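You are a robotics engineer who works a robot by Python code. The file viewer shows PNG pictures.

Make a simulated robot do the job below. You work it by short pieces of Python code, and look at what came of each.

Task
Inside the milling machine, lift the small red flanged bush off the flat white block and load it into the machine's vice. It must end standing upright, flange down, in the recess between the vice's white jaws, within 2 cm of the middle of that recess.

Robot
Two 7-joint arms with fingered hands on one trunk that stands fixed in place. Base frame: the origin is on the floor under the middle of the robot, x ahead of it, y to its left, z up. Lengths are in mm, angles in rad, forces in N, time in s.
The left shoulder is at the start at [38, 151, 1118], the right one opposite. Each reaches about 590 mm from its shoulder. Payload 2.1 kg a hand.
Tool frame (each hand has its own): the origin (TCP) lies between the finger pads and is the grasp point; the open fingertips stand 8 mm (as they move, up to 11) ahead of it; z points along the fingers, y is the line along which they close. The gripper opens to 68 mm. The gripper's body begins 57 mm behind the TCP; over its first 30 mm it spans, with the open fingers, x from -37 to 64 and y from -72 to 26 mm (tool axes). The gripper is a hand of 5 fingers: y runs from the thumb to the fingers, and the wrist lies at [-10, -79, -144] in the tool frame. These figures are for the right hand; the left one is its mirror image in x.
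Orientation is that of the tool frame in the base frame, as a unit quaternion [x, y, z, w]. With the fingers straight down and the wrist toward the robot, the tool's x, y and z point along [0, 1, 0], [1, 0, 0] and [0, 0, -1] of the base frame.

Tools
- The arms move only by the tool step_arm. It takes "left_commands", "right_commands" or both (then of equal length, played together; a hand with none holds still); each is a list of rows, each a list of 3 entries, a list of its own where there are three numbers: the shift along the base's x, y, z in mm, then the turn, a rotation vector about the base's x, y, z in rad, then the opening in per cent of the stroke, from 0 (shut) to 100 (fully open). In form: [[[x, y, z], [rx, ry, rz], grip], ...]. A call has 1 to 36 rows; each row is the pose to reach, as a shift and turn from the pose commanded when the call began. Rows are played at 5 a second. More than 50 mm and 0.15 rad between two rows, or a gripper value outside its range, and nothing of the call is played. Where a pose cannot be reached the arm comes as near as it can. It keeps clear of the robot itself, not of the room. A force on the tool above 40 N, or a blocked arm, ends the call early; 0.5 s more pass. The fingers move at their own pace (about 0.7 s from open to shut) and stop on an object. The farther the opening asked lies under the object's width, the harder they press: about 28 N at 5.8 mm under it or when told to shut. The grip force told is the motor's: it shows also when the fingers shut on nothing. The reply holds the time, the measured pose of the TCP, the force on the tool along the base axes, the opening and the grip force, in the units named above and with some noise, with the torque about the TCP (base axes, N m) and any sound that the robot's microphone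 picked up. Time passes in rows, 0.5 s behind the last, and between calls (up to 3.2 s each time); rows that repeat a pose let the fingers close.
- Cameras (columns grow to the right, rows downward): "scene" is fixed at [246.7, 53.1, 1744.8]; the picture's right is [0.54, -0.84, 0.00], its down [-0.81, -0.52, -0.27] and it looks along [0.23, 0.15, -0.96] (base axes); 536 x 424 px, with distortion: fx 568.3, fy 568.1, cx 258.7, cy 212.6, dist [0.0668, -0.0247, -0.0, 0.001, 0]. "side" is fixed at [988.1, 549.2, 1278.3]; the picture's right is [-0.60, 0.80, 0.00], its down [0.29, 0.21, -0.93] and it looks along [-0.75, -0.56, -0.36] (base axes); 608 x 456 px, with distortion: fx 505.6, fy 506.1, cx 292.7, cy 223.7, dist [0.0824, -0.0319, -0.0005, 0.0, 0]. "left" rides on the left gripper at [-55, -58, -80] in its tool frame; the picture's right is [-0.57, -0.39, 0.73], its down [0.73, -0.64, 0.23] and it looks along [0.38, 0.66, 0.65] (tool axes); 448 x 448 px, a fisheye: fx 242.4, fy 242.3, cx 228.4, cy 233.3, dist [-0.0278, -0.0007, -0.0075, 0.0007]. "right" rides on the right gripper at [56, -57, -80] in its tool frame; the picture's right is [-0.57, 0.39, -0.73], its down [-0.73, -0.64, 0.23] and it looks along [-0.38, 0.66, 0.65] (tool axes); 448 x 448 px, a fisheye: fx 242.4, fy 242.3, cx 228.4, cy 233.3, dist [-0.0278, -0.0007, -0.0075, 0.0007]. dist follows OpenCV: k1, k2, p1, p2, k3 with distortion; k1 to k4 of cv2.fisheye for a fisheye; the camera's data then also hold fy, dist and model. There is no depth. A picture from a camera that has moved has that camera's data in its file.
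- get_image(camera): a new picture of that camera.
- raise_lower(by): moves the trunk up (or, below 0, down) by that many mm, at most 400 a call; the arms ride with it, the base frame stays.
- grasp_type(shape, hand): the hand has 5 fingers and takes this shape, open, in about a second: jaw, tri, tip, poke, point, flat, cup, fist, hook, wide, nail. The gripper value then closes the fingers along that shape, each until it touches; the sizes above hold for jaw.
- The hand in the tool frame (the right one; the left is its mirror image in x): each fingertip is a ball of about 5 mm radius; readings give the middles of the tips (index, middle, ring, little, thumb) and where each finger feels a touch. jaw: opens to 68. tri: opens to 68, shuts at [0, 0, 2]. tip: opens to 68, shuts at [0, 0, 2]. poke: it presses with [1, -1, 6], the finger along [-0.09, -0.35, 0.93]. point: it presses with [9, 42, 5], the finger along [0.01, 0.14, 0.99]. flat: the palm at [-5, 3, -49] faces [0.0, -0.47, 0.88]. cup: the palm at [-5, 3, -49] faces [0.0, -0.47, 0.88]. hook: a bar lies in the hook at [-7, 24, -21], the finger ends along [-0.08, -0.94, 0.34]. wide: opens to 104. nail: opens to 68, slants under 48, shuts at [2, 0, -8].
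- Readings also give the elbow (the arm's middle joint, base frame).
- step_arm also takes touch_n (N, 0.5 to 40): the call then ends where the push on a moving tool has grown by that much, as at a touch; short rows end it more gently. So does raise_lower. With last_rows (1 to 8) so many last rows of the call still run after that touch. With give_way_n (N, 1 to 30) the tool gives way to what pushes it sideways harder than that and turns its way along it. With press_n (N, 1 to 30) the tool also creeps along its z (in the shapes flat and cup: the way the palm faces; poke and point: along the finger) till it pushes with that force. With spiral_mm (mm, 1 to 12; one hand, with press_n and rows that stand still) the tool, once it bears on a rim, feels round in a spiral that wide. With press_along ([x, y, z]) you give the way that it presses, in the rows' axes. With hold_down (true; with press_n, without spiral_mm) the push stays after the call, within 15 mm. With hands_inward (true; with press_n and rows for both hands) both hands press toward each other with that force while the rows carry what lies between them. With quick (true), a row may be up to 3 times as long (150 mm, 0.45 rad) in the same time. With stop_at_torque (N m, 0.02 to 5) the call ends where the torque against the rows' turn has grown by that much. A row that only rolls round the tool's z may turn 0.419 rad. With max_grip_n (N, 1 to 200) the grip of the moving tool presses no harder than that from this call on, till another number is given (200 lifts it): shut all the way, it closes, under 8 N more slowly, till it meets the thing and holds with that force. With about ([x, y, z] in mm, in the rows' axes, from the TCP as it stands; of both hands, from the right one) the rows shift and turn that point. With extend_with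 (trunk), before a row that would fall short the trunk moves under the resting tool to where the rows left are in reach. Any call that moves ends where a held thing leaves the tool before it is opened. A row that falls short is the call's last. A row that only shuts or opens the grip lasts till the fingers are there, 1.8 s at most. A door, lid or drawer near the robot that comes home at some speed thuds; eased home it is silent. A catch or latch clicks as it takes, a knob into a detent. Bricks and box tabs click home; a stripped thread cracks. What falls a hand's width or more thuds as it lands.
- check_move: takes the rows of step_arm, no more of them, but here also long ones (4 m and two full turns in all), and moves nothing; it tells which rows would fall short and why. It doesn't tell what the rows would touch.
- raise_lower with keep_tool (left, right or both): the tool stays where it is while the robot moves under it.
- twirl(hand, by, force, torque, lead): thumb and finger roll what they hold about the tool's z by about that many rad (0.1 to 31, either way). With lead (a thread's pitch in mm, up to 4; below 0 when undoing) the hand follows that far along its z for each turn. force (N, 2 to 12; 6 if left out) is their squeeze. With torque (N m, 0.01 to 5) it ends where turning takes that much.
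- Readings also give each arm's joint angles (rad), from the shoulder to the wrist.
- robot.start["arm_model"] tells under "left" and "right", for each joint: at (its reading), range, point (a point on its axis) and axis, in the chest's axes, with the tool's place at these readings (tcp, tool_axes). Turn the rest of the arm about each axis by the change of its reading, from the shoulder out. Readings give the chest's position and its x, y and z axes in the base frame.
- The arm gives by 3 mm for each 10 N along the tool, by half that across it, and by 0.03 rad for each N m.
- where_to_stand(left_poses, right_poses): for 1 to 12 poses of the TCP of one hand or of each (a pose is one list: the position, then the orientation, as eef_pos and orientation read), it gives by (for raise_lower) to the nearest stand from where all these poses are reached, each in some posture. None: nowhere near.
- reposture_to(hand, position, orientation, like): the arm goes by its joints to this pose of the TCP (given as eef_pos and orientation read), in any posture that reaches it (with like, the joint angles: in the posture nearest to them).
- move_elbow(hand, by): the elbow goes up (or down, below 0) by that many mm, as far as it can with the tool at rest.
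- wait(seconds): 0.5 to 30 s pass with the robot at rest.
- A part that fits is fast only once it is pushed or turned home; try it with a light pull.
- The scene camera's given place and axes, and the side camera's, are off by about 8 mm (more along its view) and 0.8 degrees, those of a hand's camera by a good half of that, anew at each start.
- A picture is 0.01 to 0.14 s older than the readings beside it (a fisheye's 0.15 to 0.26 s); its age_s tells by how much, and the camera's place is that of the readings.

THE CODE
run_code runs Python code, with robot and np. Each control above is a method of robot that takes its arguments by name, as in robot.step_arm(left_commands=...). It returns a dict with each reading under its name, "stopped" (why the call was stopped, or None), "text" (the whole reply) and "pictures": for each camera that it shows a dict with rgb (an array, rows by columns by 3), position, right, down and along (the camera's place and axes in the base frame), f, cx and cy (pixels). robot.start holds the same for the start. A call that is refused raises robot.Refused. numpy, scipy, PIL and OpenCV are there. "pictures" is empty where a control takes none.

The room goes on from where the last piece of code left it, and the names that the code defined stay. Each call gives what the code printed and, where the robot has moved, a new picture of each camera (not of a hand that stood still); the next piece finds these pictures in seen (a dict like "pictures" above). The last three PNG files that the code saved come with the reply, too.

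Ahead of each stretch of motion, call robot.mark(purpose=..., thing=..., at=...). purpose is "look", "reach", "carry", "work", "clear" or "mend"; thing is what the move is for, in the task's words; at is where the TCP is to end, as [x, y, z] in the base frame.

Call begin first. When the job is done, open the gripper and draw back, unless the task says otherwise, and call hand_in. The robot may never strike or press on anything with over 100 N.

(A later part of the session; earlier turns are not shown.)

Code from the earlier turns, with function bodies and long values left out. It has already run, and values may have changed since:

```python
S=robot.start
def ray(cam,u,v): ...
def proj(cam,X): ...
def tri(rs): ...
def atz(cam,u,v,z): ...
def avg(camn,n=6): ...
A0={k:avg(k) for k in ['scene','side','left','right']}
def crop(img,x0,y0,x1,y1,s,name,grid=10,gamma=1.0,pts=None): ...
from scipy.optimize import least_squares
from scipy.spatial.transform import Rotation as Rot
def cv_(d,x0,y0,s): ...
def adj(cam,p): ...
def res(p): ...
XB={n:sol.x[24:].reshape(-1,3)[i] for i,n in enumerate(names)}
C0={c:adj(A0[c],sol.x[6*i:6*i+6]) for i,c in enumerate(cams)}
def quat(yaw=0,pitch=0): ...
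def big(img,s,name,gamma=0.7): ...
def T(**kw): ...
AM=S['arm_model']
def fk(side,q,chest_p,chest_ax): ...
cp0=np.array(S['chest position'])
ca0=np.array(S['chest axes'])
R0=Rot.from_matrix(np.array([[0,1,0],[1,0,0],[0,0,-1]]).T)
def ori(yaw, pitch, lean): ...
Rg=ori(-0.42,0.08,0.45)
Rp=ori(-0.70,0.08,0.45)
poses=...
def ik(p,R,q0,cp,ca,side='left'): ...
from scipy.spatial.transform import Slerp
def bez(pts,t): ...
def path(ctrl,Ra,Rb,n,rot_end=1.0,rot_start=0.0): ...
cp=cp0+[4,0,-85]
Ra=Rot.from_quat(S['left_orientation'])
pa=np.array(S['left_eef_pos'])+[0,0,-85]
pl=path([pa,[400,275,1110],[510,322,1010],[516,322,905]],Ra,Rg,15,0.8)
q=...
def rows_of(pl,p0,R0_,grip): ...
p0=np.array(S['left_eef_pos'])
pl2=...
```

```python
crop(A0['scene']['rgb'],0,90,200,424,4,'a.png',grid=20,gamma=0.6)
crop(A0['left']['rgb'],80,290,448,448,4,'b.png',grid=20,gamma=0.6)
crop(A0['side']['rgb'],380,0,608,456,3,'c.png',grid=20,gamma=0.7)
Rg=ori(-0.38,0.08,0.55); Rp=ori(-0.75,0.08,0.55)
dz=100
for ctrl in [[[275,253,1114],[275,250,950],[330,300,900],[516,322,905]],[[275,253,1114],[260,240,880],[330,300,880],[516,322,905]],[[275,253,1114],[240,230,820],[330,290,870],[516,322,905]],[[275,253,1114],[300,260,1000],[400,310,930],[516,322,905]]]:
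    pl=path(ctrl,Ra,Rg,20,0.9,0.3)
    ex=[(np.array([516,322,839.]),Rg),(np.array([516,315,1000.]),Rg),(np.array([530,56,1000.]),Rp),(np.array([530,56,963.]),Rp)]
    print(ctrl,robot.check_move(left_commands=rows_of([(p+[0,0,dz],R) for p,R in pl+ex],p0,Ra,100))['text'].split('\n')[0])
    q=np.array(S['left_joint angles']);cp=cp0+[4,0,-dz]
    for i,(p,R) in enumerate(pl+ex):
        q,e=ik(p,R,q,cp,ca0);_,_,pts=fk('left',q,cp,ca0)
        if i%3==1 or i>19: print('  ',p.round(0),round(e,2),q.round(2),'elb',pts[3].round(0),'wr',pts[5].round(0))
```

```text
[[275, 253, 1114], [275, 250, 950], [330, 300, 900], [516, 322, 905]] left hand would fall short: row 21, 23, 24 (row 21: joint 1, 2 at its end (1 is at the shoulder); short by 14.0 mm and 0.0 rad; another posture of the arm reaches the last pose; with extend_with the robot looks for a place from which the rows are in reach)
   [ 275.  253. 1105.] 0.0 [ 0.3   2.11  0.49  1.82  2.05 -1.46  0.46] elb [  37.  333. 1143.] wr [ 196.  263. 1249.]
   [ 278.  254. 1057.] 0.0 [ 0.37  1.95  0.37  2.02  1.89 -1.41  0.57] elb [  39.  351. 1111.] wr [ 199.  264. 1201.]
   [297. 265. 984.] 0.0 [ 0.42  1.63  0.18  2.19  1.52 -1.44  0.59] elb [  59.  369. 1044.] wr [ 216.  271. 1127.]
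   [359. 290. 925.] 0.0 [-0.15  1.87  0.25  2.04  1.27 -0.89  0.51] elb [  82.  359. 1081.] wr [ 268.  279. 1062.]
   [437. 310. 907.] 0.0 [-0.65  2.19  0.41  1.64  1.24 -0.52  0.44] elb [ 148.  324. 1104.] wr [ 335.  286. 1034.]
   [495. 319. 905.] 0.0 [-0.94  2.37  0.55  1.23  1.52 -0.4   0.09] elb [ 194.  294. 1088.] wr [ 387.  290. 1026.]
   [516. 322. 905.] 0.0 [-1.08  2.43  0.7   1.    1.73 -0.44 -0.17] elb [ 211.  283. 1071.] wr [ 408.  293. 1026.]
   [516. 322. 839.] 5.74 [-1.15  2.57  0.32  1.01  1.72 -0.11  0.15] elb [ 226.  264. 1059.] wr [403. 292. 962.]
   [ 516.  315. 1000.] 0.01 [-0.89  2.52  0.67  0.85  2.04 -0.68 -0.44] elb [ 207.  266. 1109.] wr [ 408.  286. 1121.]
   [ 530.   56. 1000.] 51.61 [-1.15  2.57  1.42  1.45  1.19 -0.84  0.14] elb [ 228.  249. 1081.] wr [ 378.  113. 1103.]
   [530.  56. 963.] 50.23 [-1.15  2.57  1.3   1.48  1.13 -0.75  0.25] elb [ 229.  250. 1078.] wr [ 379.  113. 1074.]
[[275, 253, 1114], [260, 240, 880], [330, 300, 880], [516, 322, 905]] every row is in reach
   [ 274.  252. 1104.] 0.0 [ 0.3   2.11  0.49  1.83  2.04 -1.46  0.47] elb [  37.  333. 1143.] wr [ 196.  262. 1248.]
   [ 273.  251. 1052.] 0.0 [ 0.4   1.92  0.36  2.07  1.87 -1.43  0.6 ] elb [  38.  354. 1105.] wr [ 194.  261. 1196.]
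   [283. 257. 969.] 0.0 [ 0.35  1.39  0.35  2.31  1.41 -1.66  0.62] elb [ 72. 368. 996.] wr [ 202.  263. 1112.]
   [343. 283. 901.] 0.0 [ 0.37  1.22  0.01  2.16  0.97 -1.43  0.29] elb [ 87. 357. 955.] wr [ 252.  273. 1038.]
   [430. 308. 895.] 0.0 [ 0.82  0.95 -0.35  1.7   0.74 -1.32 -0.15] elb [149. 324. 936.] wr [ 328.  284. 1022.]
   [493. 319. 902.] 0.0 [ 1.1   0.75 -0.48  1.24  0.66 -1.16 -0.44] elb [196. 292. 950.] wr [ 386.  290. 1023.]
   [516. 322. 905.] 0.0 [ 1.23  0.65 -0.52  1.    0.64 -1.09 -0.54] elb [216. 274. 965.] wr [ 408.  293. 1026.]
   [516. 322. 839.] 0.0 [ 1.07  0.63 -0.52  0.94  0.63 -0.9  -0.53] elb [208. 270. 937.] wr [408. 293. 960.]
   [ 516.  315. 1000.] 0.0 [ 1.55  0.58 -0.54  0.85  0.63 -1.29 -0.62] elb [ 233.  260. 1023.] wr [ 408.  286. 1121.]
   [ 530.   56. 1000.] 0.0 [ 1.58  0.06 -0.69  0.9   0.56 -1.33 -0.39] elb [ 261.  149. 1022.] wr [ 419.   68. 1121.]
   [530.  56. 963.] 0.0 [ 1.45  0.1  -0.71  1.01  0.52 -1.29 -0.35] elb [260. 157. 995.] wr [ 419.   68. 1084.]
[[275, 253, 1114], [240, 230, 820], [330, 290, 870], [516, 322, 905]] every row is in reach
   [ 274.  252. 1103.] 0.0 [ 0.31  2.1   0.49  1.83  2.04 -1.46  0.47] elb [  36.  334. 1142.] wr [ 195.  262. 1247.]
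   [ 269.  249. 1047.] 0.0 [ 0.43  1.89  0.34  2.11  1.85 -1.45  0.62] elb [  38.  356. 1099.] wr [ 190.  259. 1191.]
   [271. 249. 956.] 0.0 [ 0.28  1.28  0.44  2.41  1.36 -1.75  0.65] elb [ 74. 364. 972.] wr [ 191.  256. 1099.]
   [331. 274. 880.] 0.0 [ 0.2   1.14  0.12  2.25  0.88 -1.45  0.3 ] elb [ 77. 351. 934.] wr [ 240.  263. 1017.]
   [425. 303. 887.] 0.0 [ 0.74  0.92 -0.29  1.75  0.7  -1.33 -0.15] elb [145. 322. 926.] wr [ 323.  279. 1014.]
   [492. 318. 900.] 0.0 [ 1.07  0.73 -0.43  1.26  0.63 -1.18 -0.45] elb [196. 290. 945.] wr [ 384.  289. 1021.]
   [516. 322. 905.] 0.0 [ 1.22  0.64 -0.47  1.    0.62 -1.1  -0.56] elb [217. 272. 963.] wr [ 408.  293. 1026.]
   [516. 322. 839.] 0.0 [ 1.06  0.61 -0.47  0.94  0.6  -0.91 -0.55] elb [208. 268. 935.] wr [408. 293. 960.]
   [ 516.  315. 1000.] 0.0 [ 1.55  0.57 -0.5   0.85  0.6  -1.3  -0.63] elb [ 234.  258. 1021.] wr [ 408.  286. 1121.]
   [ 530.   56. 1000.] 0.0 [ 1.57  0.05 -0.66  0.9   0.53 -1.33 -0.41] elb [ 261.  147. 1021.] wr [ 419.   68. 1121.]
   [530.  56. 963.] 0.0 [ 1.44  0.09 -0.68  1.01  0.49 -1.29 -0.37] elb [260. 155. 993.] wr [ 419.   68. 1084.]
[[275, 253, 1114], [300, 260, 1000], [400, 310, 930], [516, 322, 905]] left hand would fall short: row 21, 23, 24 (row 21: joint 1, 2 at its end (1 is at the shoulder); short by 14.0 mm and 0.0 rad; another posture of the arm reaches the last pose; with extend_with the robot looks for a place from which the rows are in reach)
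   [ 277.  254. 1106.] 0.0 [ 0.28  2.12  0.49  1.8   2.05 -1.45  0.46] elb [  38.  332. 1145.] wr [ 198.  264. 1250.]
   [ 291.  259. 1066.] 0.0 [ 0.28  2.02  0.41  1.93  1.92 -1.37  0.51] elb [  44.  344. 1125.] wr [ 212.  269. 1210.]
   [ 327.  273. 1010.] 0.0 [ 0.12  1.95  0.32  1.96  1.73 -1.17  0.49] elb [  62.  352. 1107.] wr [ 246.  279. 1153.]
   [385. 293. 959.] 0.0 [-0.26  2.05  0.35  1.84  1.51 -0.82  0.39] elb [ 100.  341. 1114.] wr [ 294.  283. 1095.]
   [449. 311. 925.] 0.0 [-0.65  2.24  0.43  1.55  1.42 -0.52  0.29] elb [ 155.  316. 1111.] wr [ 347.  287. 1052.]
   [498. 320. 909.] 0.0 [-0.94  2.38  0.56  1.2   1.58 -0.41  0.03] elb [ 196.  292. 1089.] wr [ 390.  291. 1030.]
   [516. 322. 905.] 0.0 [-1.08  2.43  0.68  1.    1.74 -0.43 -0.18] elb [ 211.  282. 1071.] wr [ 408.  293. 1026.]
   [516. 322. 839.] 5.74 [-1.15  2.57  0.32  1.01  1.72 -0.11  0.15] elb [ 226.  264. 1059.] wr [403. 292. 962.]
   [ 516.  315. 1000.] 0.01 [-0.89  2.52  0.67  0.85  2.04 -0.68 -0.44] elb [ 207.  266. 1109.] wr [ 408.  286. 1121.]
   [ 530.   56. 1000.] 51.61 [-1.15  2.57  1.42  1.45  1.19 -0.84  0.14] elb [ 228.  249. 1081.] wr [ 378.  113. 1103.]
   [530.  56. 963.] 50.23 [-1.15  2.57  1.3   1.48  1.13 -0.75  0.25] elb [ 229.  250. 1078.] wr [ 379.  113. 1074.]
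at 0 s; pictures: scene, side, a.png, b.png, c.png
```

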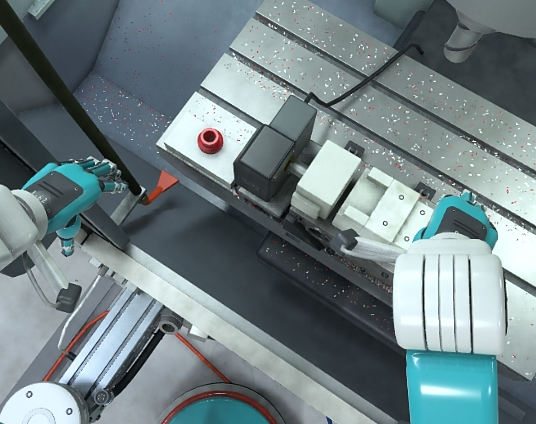

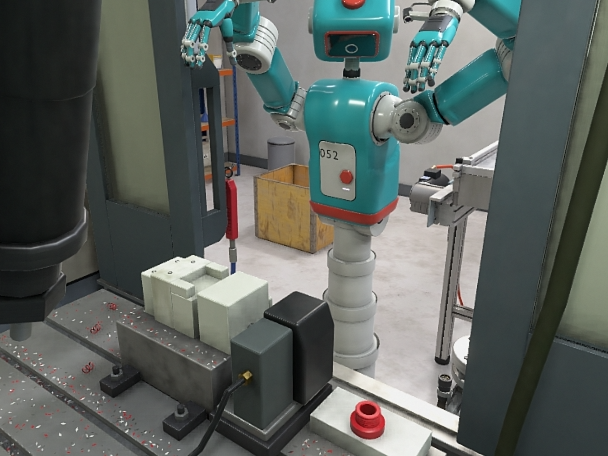

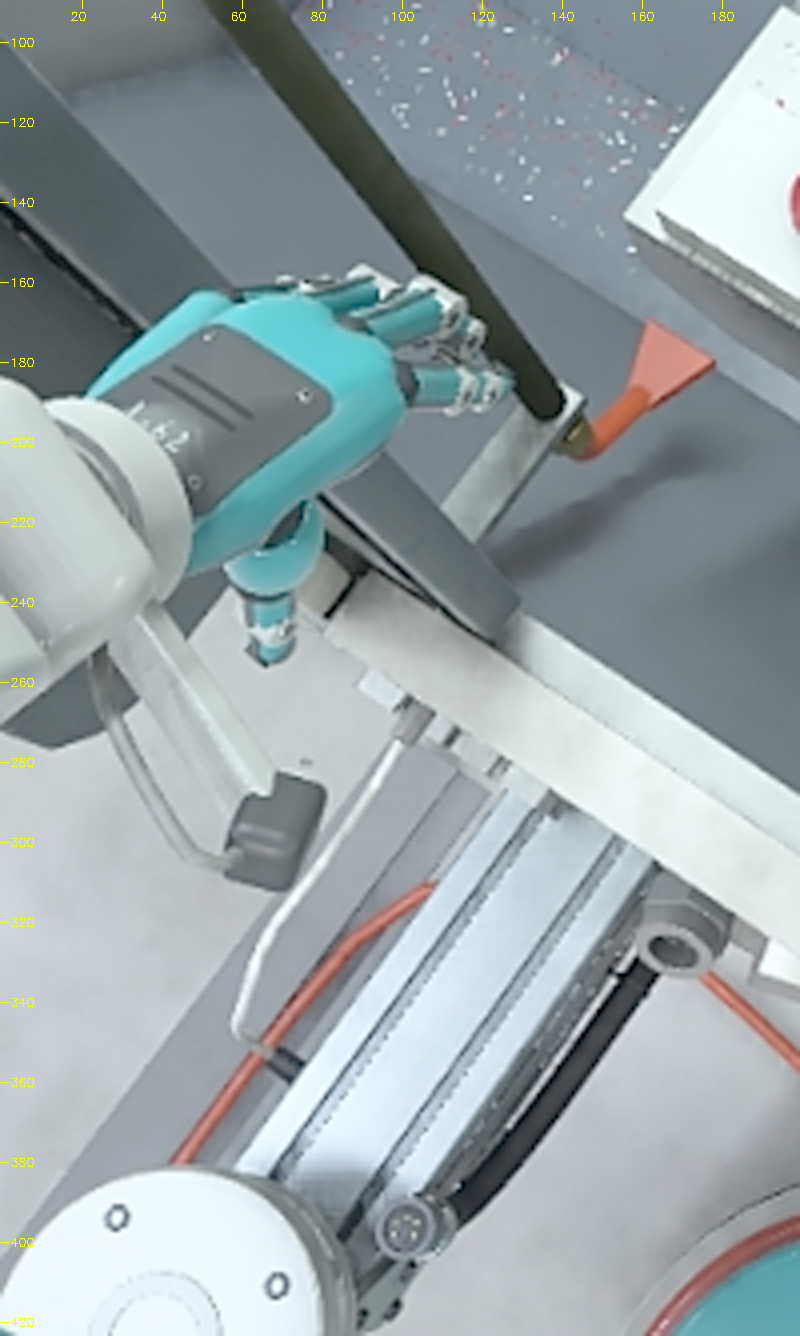

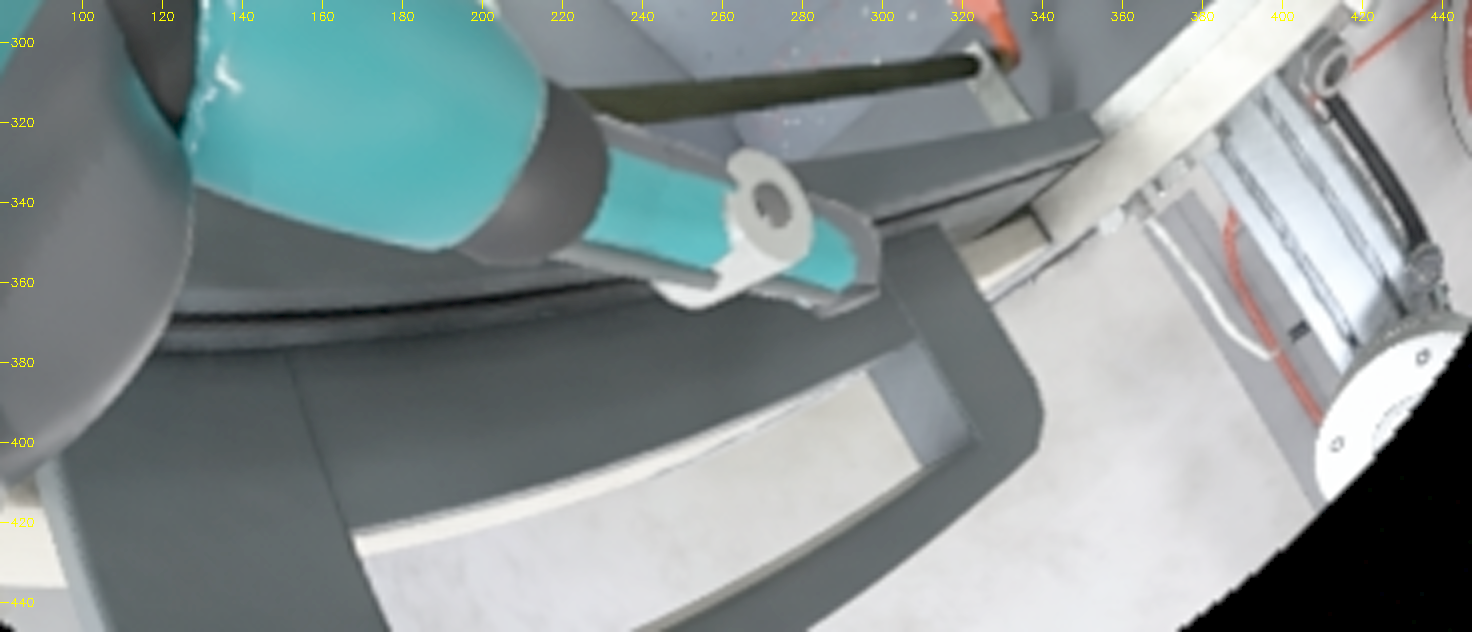

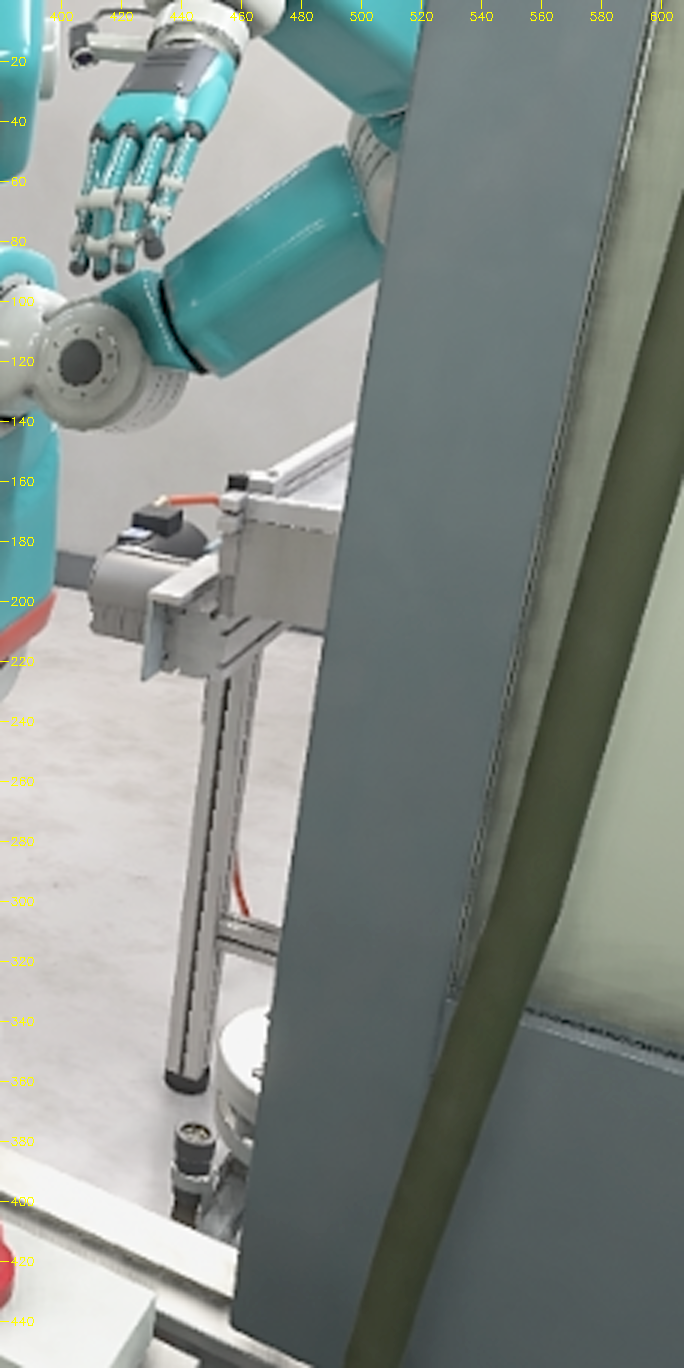

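```python
sc=lambda X,Y:(X/4-.5,90+Y/4-.5); lf=lambda X,Y:(80+X/4-.5,290+Y/4-.5); sd=lambda X,Y:(380+X/3-.5,Y/3-.5)
print('handle corner',T(scene=sc(52,748),left=lf(1035,452)),T(scene=sc(138,698),left=lf(1040,385)),T(scene=sc(95,735),left=lf(1044,412)))
print('white disc screw',T(scene=sc(117,1217),left=lf(1337,443)),T(scene=sc(277,1285),left=lf(1422,357)))
print('connector',T(scene=sc(405,1228),side=sd(195,1135),left=lf(1425,262)))
print('ring',T(scene=sc(675,950),left=lf(1333,70)))
print('conveyor foot',atz(C0['side'],*sd(187,1085),0).round(0))
print('sill',T(scene=sc(328,618),left=lf(1052,240)))
for X,Y in [(1035,452),(1044,412),(808,630),(975,440),(920,343),(885,285),(940,226),(350,530),(290,350)]:
    o,d=ray(C0['left'],*lf(X,Y)); print((X,Y),[(o+d*(y-o[1])/d[1]).round(0).tolist() for y in [380,400,420]])
```

```text
handle corner (array([158., 427., 882.]), array([0.8, 0.8])) (array([184., 435., 827.]), array([2.4, 2.4])) (array([166., 442., 824.]), array([0.5, 0.5]))
white disc screw (array([-22., 381., 601.]), array([1.7, 1.7])) (array([ -5., 299., 607.]), array([1.6, 1.6]))
connector (array([ 45., 271., 574.]), array([5.3, 1.7, 6.7]))
ring (array([216., 248., 527.]), array([1.5, 1.5]))
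conveyor foot [-811.    2.    0.]
sill (array([256., 459., 650.]), array([0.5, 0.5]))
(1035, 452) [[169.0, 380.0, 966.0], [164.0, 400.0, 930.0], [159.0, 420.0, 894.0]]
(1044, 412) [[180.0, 380.0, 944.0], [176.0, 400.0, 906.0], [171.0, 420.0, 867.0]]
(808, 630) [[169.0, 380.0, 1109.0], [164.0, 400.0, 1089.0], [158.0, 420.0, 1068.0]]
(975, 440) [[189.0, 380.0, 997.0], [186.0, 400.0, 964.0], [183.0, 420.0, 931.0]]
(920, 343) [[232.0, 380.0, 996.0], [233.0, 400.0, 963.0], [235.0, 420.0, 929.0]]
(885, 285) [[257.0, 380.0, 996.0], [262.0, 400.0, 963.0], [266.0, 420.0, 930.0]]
(940, 226) [[272.0, 380.0, 936.0], [278.0, 400.0, 897.0], [284.0, 420.0, 857.0]]
(350, 530) [[234.0, 380.0, 1209.0], [235.0, 400.0, 1199.0], [237.0, 420.0, 1190.0]]
(290, 350) [[275.0, 380.0, 1208.0], [281.0, 400.0, 1199.0], [287.0, 420.0, 1189.0]]
at 0 s; pictures: none, as the robot has not moved
```

```python
robot.mark(purpose="reach",thing="small red flanged bush",at=[516,322,995])
r=robot.grasp_type(shape='tri',hand='left');print(r['text'])
pc=np.array(r['left_eef_pos']);Rc=Rot.from_quat(r['left_orientation'])
pl=path([pc,[245,232,930],[330,292,965],[516,322,995]],Rc,Rg,18,0.95,0.3)
rows=rows_of(pl,pc,Rc,100)
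print(max(np.linalg.norm(np.array(a[0])-b[0]) for a,b in zip(rows[1:],rows[:-1])),max((b[1]*a[1].inv()).magnitude() for a,b in zip(pl[1:],pl[:-1])))
ex=[(np.array([516,322,929.]),Rg),(np.array([516,315,1090.]),Rg),(np.array([530,56,1090.]),Rp),(np.array([530,56,1053.]),Rp)]
ck=robot.check_move(left_commands=rows_of(pl+ex,pc,Rc,100))['text'];print(ck)
if ck.startswith('every row'):
    r=robot.step_arm(left_commands=rows);print(r['text'])
```

```text
time: 0.9
left_eef_pos: [275.1, 253.3, 1214.6]
left_orientation: [0.707, 0.707, -0.001, 0.0]
left_contact_force: [0.7, 0.3, 0.1]
left_wrist_torque: [0.01, 0.0, 0.0]
left_opening: 64.3
left_finger_force: 0.2
left_shape: tri
left_fingertips: [[-6.4, 37.4, 1.5], [6.3, 39.0, 2.4], [16.8, -5.3, -33.2], [23.6, -6.3, -35.8], [0.2, -39.3, 1.3]]
left_joint angles: [0.283, 2.147, 0.515, 1.765, 2.075, -1.475, 0.44]
left_elbow: [37.5, 327.2, 1249.6]
right_eef_pos: [415.8, -13.4, 1241.3]
right_orientation: [0.707, 0.707, -0.002, -0.001]
right_contact_force: [-0.3, -1.3, 0.1]
right_wrist_torque: [-0.04, -0.04, 0.03]
right_opening: 67.7
right_finger_force: 0.1
right_shape: jaw
right_fingertips: [[3.9, 38.6, 2.0], [-7.0, 38.7, 3.1], [-18.2, 38.9, 0.4], [-28.4, 37.7, -12.4], [-0.2, -39.1, 0.6]]
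right_joint angles: [2.339, -0.038, -1.386, 0.564, -1.703, 1.705, -2.545]
right_elbow: [204.8, -116.1, 1258.0]
trunk travel left (down, up): [-359.0, 545.0]
chest position: [21.6, 2.7, 1120.3]
chest axes: [[0.9965, -0.0001, -0.0832], [-0.0001, 1.0, -0.0017], [0.0832, 0.0017, 0.9965]]
39.25571947057121 0.08806797939668029
every row is in reach
left fingertips at the last pose, as now bent (base frame): [[554.0, 26.0, 1051.0], [561.0, 33.0, 1056.0], [521.0, 58.0, 1089.0], [523.0, 63.0, 1095.0], [500.0, 82.0, 1049.0]]
time: 5.7
left_eef_pos: [513.8, 319.9, 995.2]
left_orientation: [0.791, 0.547, 0.246, -0.121]
left_contact_force: [-0.1, -0.3, 0.2]
left_wrist_torque: [0.0, -0.04, -0.01]
left_opening: 64.3
left_finger_force: 0.1
left_shape: tri
left_fingertips: [[-6.4, 37.4, 1.5], [6.3, 39.0, 2.4], [16.9, -5.3, -36.3], [24.6, -6.0, -40.2], [0.2, -39.3, 1.3]]
left_joint angles: [1.182, 0.667, -0.506, 1.047, 0.637, -1.086, -0.518]
left_elbow: [206.7, 276.4, 1059.8]
right_eef_pos: [415.4, -14.2, 1242.0]
right_orientation: [0.707, 0.707, -0.002, -0.001]
right_contact_force: [-0.5, 0.0, -0.1]
right_wrist_torque: [0.04, -0.01, -0.01]
right_opening: 67.7
right_finger_force: 0.0
right_shape: jaw
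right_fingertips: [[3.9, 38.6, 2.0], [-7.0, 38.7, 3.1], [-18.2, 38.9, 0.4], [-28.4, 37.7, -12.4], [-0.2, -39.1, 0.6]]
right_joint angles: [2.337, -0.03, -1.381, 0.586, -1.707, 1.709, -2.532]
right_elbow: [203.3, -120.9, 1260.7]
left joints allow a turn about the tool's z of: [0.349, -1.745]
trunk travel left (down, up): [-359.0, 545.0]
chest position: [23.4, 1.7, 1120.0]
chest axes: [[0.9964, -0.0002, -0.0843], [0.0, 1.0, -0.0016], [0.0843, 0.0016, 0.9964]]
at 6 s; pictures: scene, left, side
```

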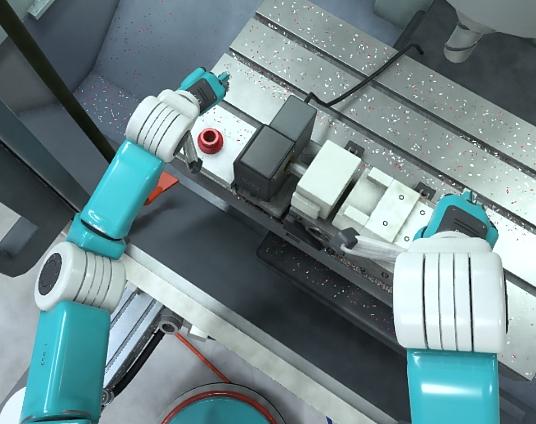

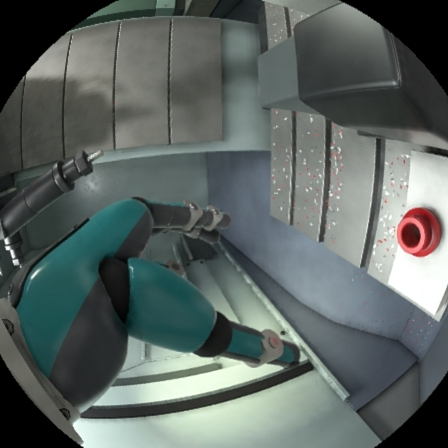

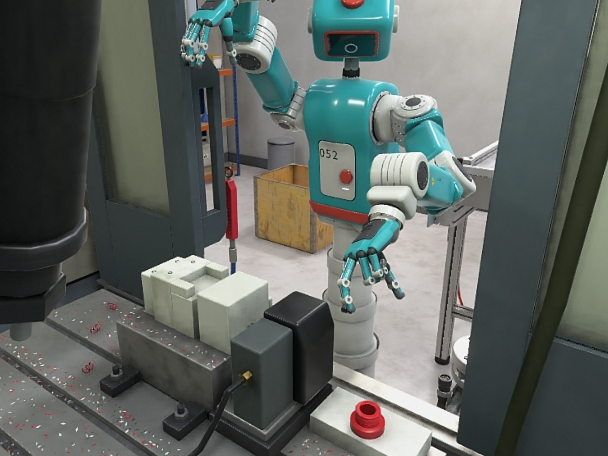

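```python
r1=r
A1={k:avg(k,5) for k in ['scene','side','left']}
def tips(r,side='left'):
    R=Rot.from_quat(r[side+'_orientation']);return np.array(r[side+'_eef_pos'])+R.apply(r[side+'_fingertips'])
t1=tips(r1);print(t1.round(1))
print(A1['left']['position'],A1['left']['along'])
crop(A1['left']['rgb'],340,130,448,330,6,'a.png',pts=[proj(A1['left'],XB[n]) for n in ['bush','bfp','bnp','bnm']])
crop(A1['side']['rgb'],325,240,425,330,10,'b.png',pts=[proj(C0['side'],t) for t in t1])
crop(A1['left']['rgb'],160,180,320,390,6,'c.png',pts=[proj(A1['left'],t) for t in t1])
```

```text
[[ 547.   301.5  993.5]
 [ 552.3  311.6  999.5]
 [ 504.3  318.8 1034.4]
 [ 504.8  323.4 1041.7]
 [ 477.8  335.3  991.1]]
[ 424.7  262.2 1031. ] [ 0.8856  0.3542 -0.3008]
at 6 s; pictures: a.png, b.png, c.png
```

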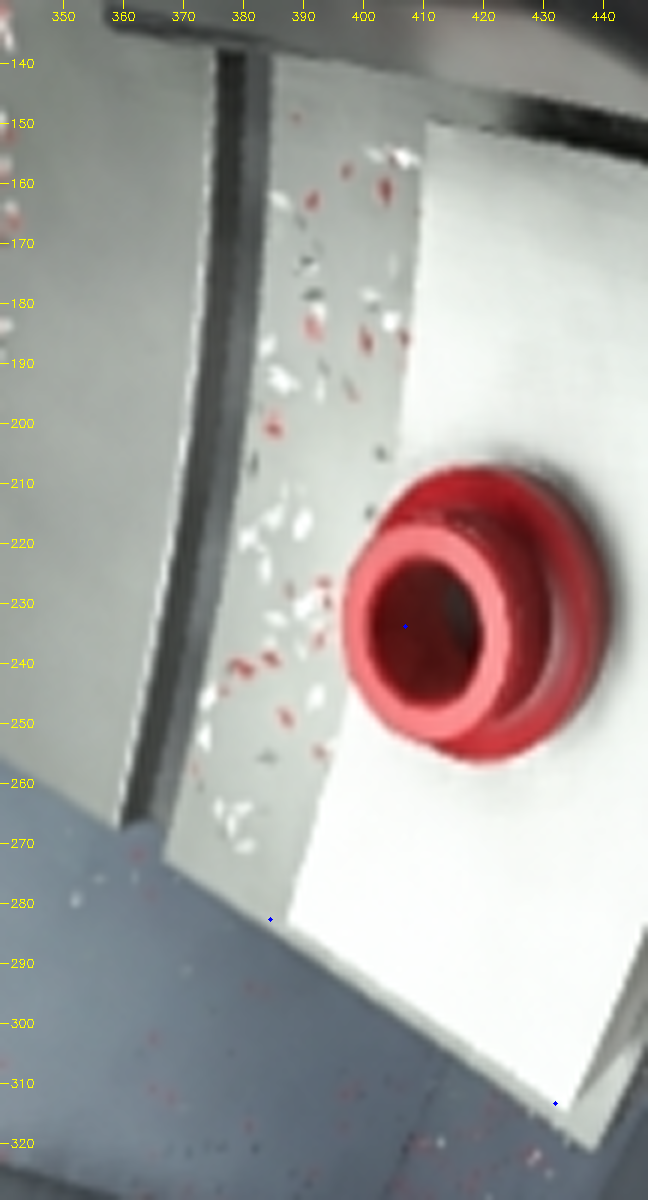

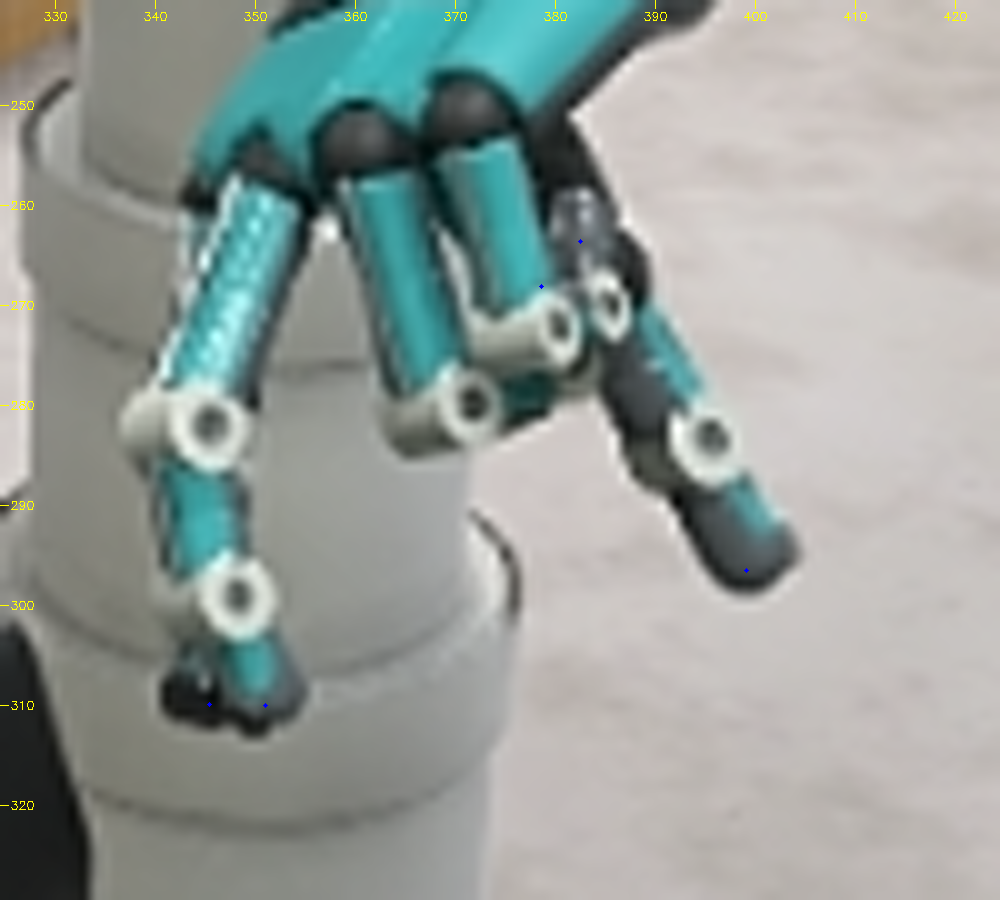

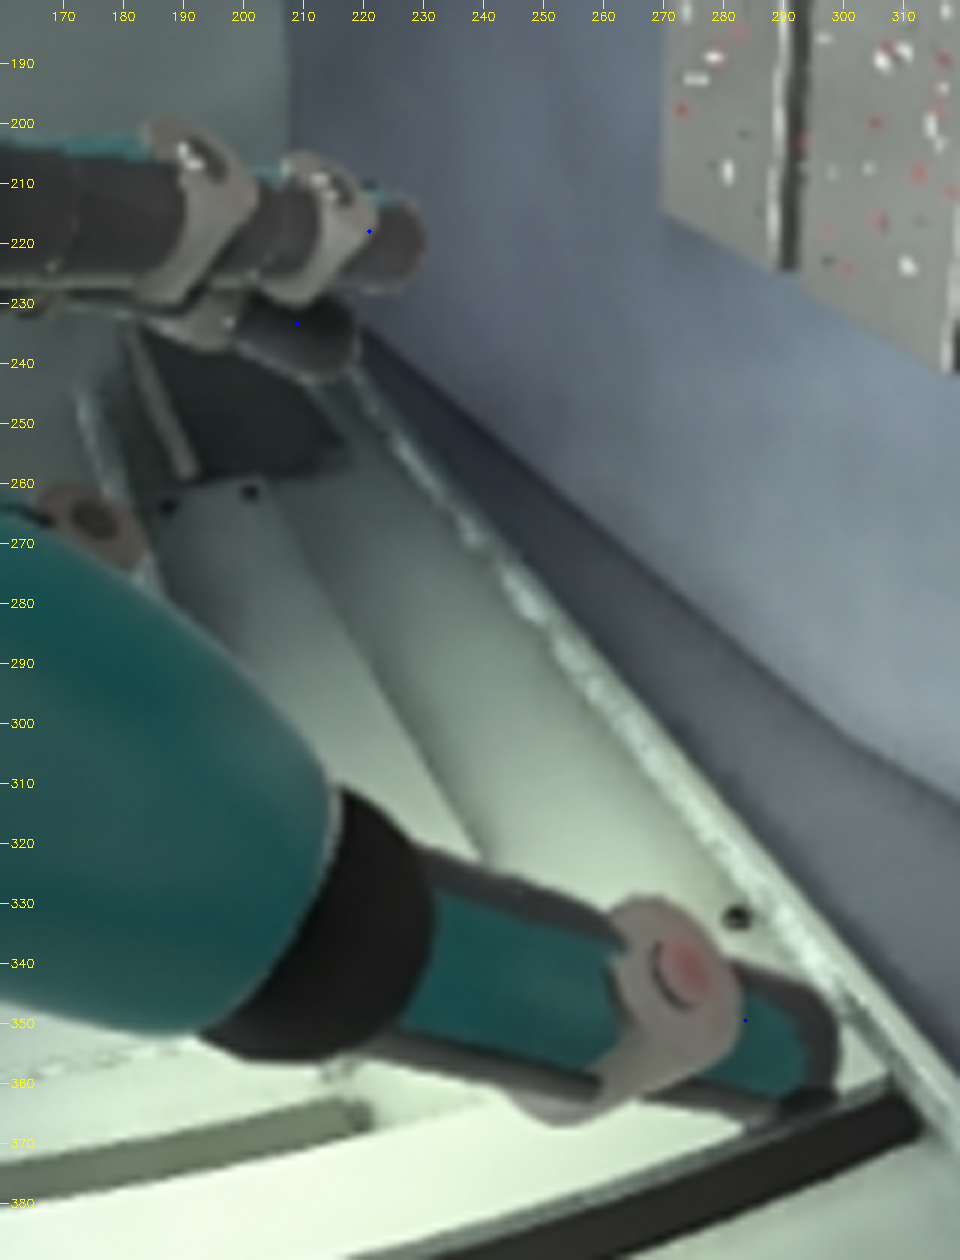

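```python
robot.mark(purpose="reach",thing="small red flanged bush",at=[514,320,905])
r2=robot.raise_lower(by=-90);print(r2['text'])
A2={k:avg(k,5) for k in ['scene','side','left','right']}
t2=tips(r2);print(t2.round(1))
crop(A2['left']['rgb'],290,170,448,360,6,'a.png',pts=[proj(A2['left'],XB[n]) for n in ['bush','bfp','bnp','bnm']])
crop(A2['side']['rgb'],305,320,440,456,8,'b.png',pts=[proj(C0['side'],t) for t in t2])
crop(A2['scene']['rgb'],140,60,280,200,8,'c.png',pts=[proj(C0['scene'],t) for t in t2])
```

```text
time: 7.4
left_eef_pos: [514.5, 320.5, 905.7]
left_orientation: [0.791, 0.547, 0.246, -0.121]
left_contact_force: [0.4, 0.2, -0.6]
left_wrist_torque: [-0.03, 0.0, 0.0]
left_opening: 64.3
left_finger_force: 0.1
left_shape: tri
left_fingertips: [[-6.4, 37.4, 1.5], [6.3, 39.0, 2.4], [16.9, -5.3, -36.3], [24.6, -6.0, -40.2], [0.2, -39.3, 1.3]]
left_joint angles: [1.14, 0.651, -0.365, 1.148, 0.569, -1.157, -0.543]
left_elbow: [211.8, 276.2, 956.2]
right_eef_pos: [415.4, -14.6, 1152.0]
right_orientation: [0.707, 0.707, -0.002, -0.001]
right_contact_force: [0.0, 0.2, -0.2]
right_wrist_torque: [-0.02, -0.01, 0.0]
right_opening: 67.7
right_finger_force: 0.0
right_shape: jaw
right_fingertips: [[3.9, 38.6, 2.0], [-7.0, 38.7, 3.1], [-18.2, 38.9, 0.4], [-28.4, 37.7, -12.4], [-0.2, -39.1, 0.6]]
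right_joint angles: [2.396, 0.052, -1.417, 0.764, -1.646, 1.717, -2.429]
right_elbow: [212.0, -135.6, 1176.3]
trunk travel left (down, up): [-269.0, 635.0]
chest position: [32.6, 0.6, 1033.6]
chest axes: [[0.9917, -0.0002, -0.1283], [0.0, 1.0, -0.0014], [0.1283, 0.0014, 0.9917]]
[[547.7 302.1 904. ]
 [553.  312.2 910. ]
 [505.  319.4 944.9]
 [505.5 324.  952.2]
 [478.5 335.9 901.6]]
at 7 s; pictures: scene, right, left, side, a.png, b.png, c.png
```

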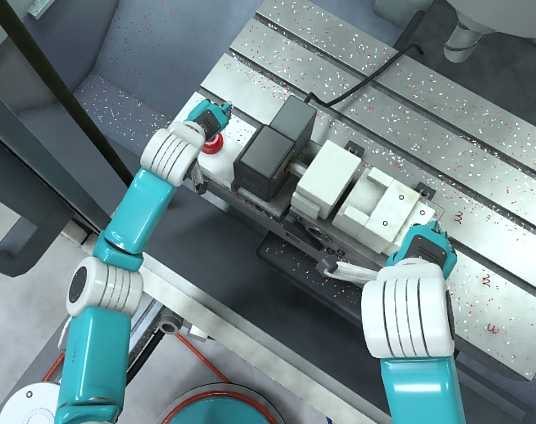

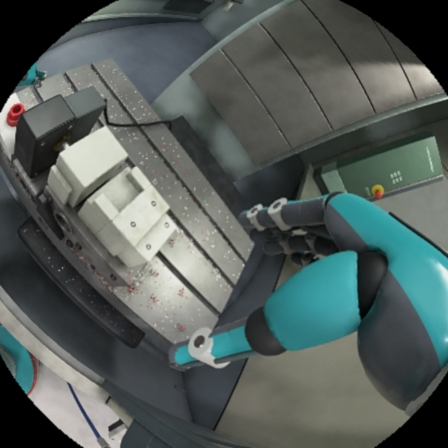

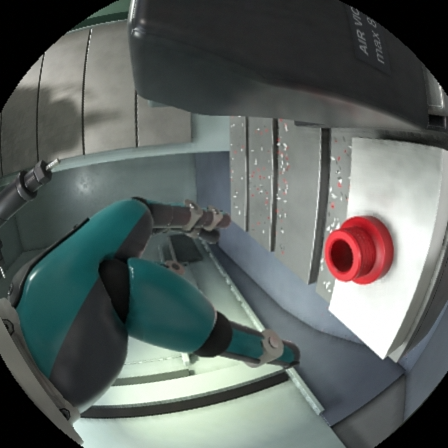

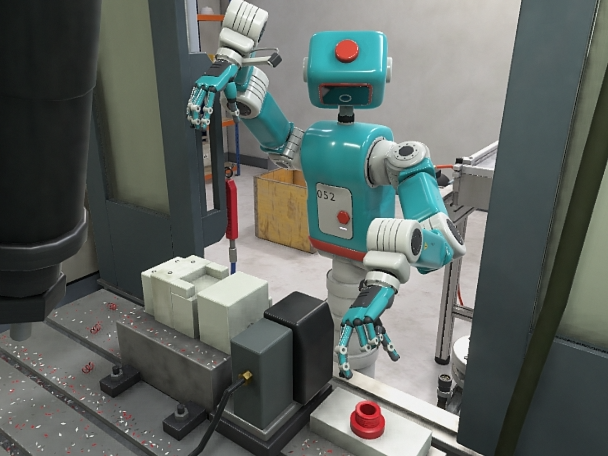

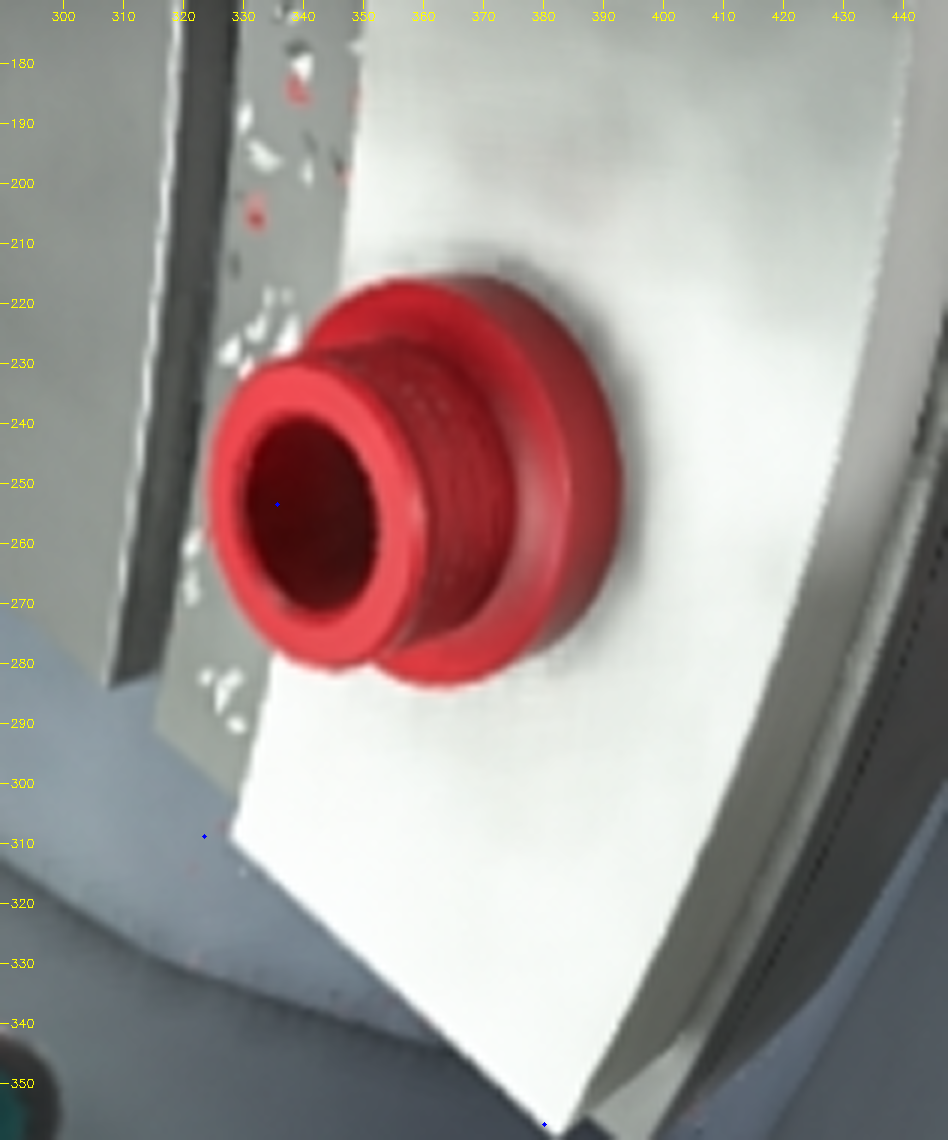

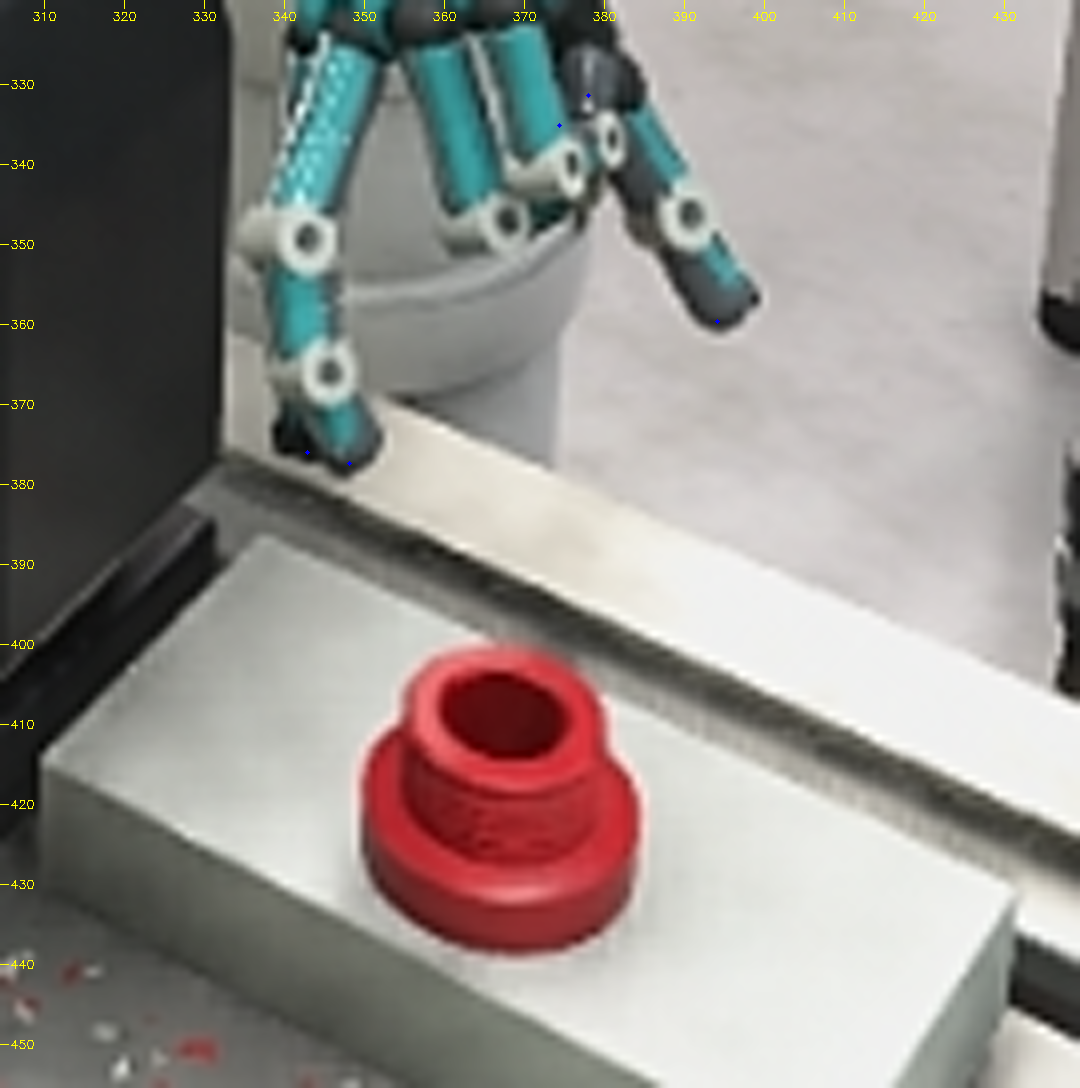

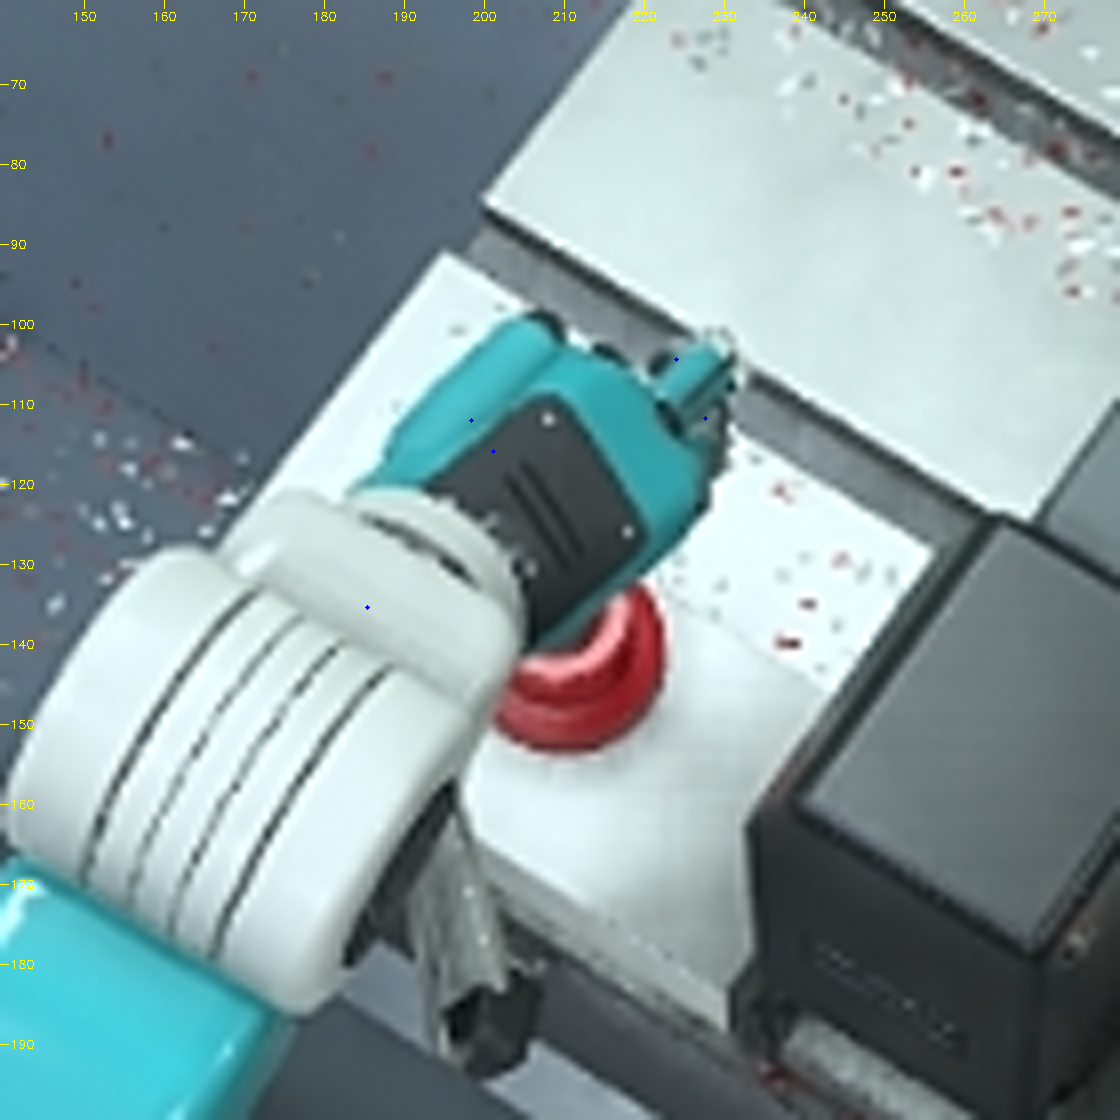

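```python
crop(A2['right']['rgb'],0,90,190,280,6,'a.png',gamma=1.5)
crop(A2['right']['rgb'],160,180,320,390,6,'b.png',pts=[proj(A2['right'],t) for t in tips(r2,'right')])
crop(A2['side']['rgb'],170,70,260,150,10,'c.png',pts=[proj(C0['side'],t) for t in tips(r2,'right')])
```

```text
at 7 s; pictures: a.png, b.png, c.png
```

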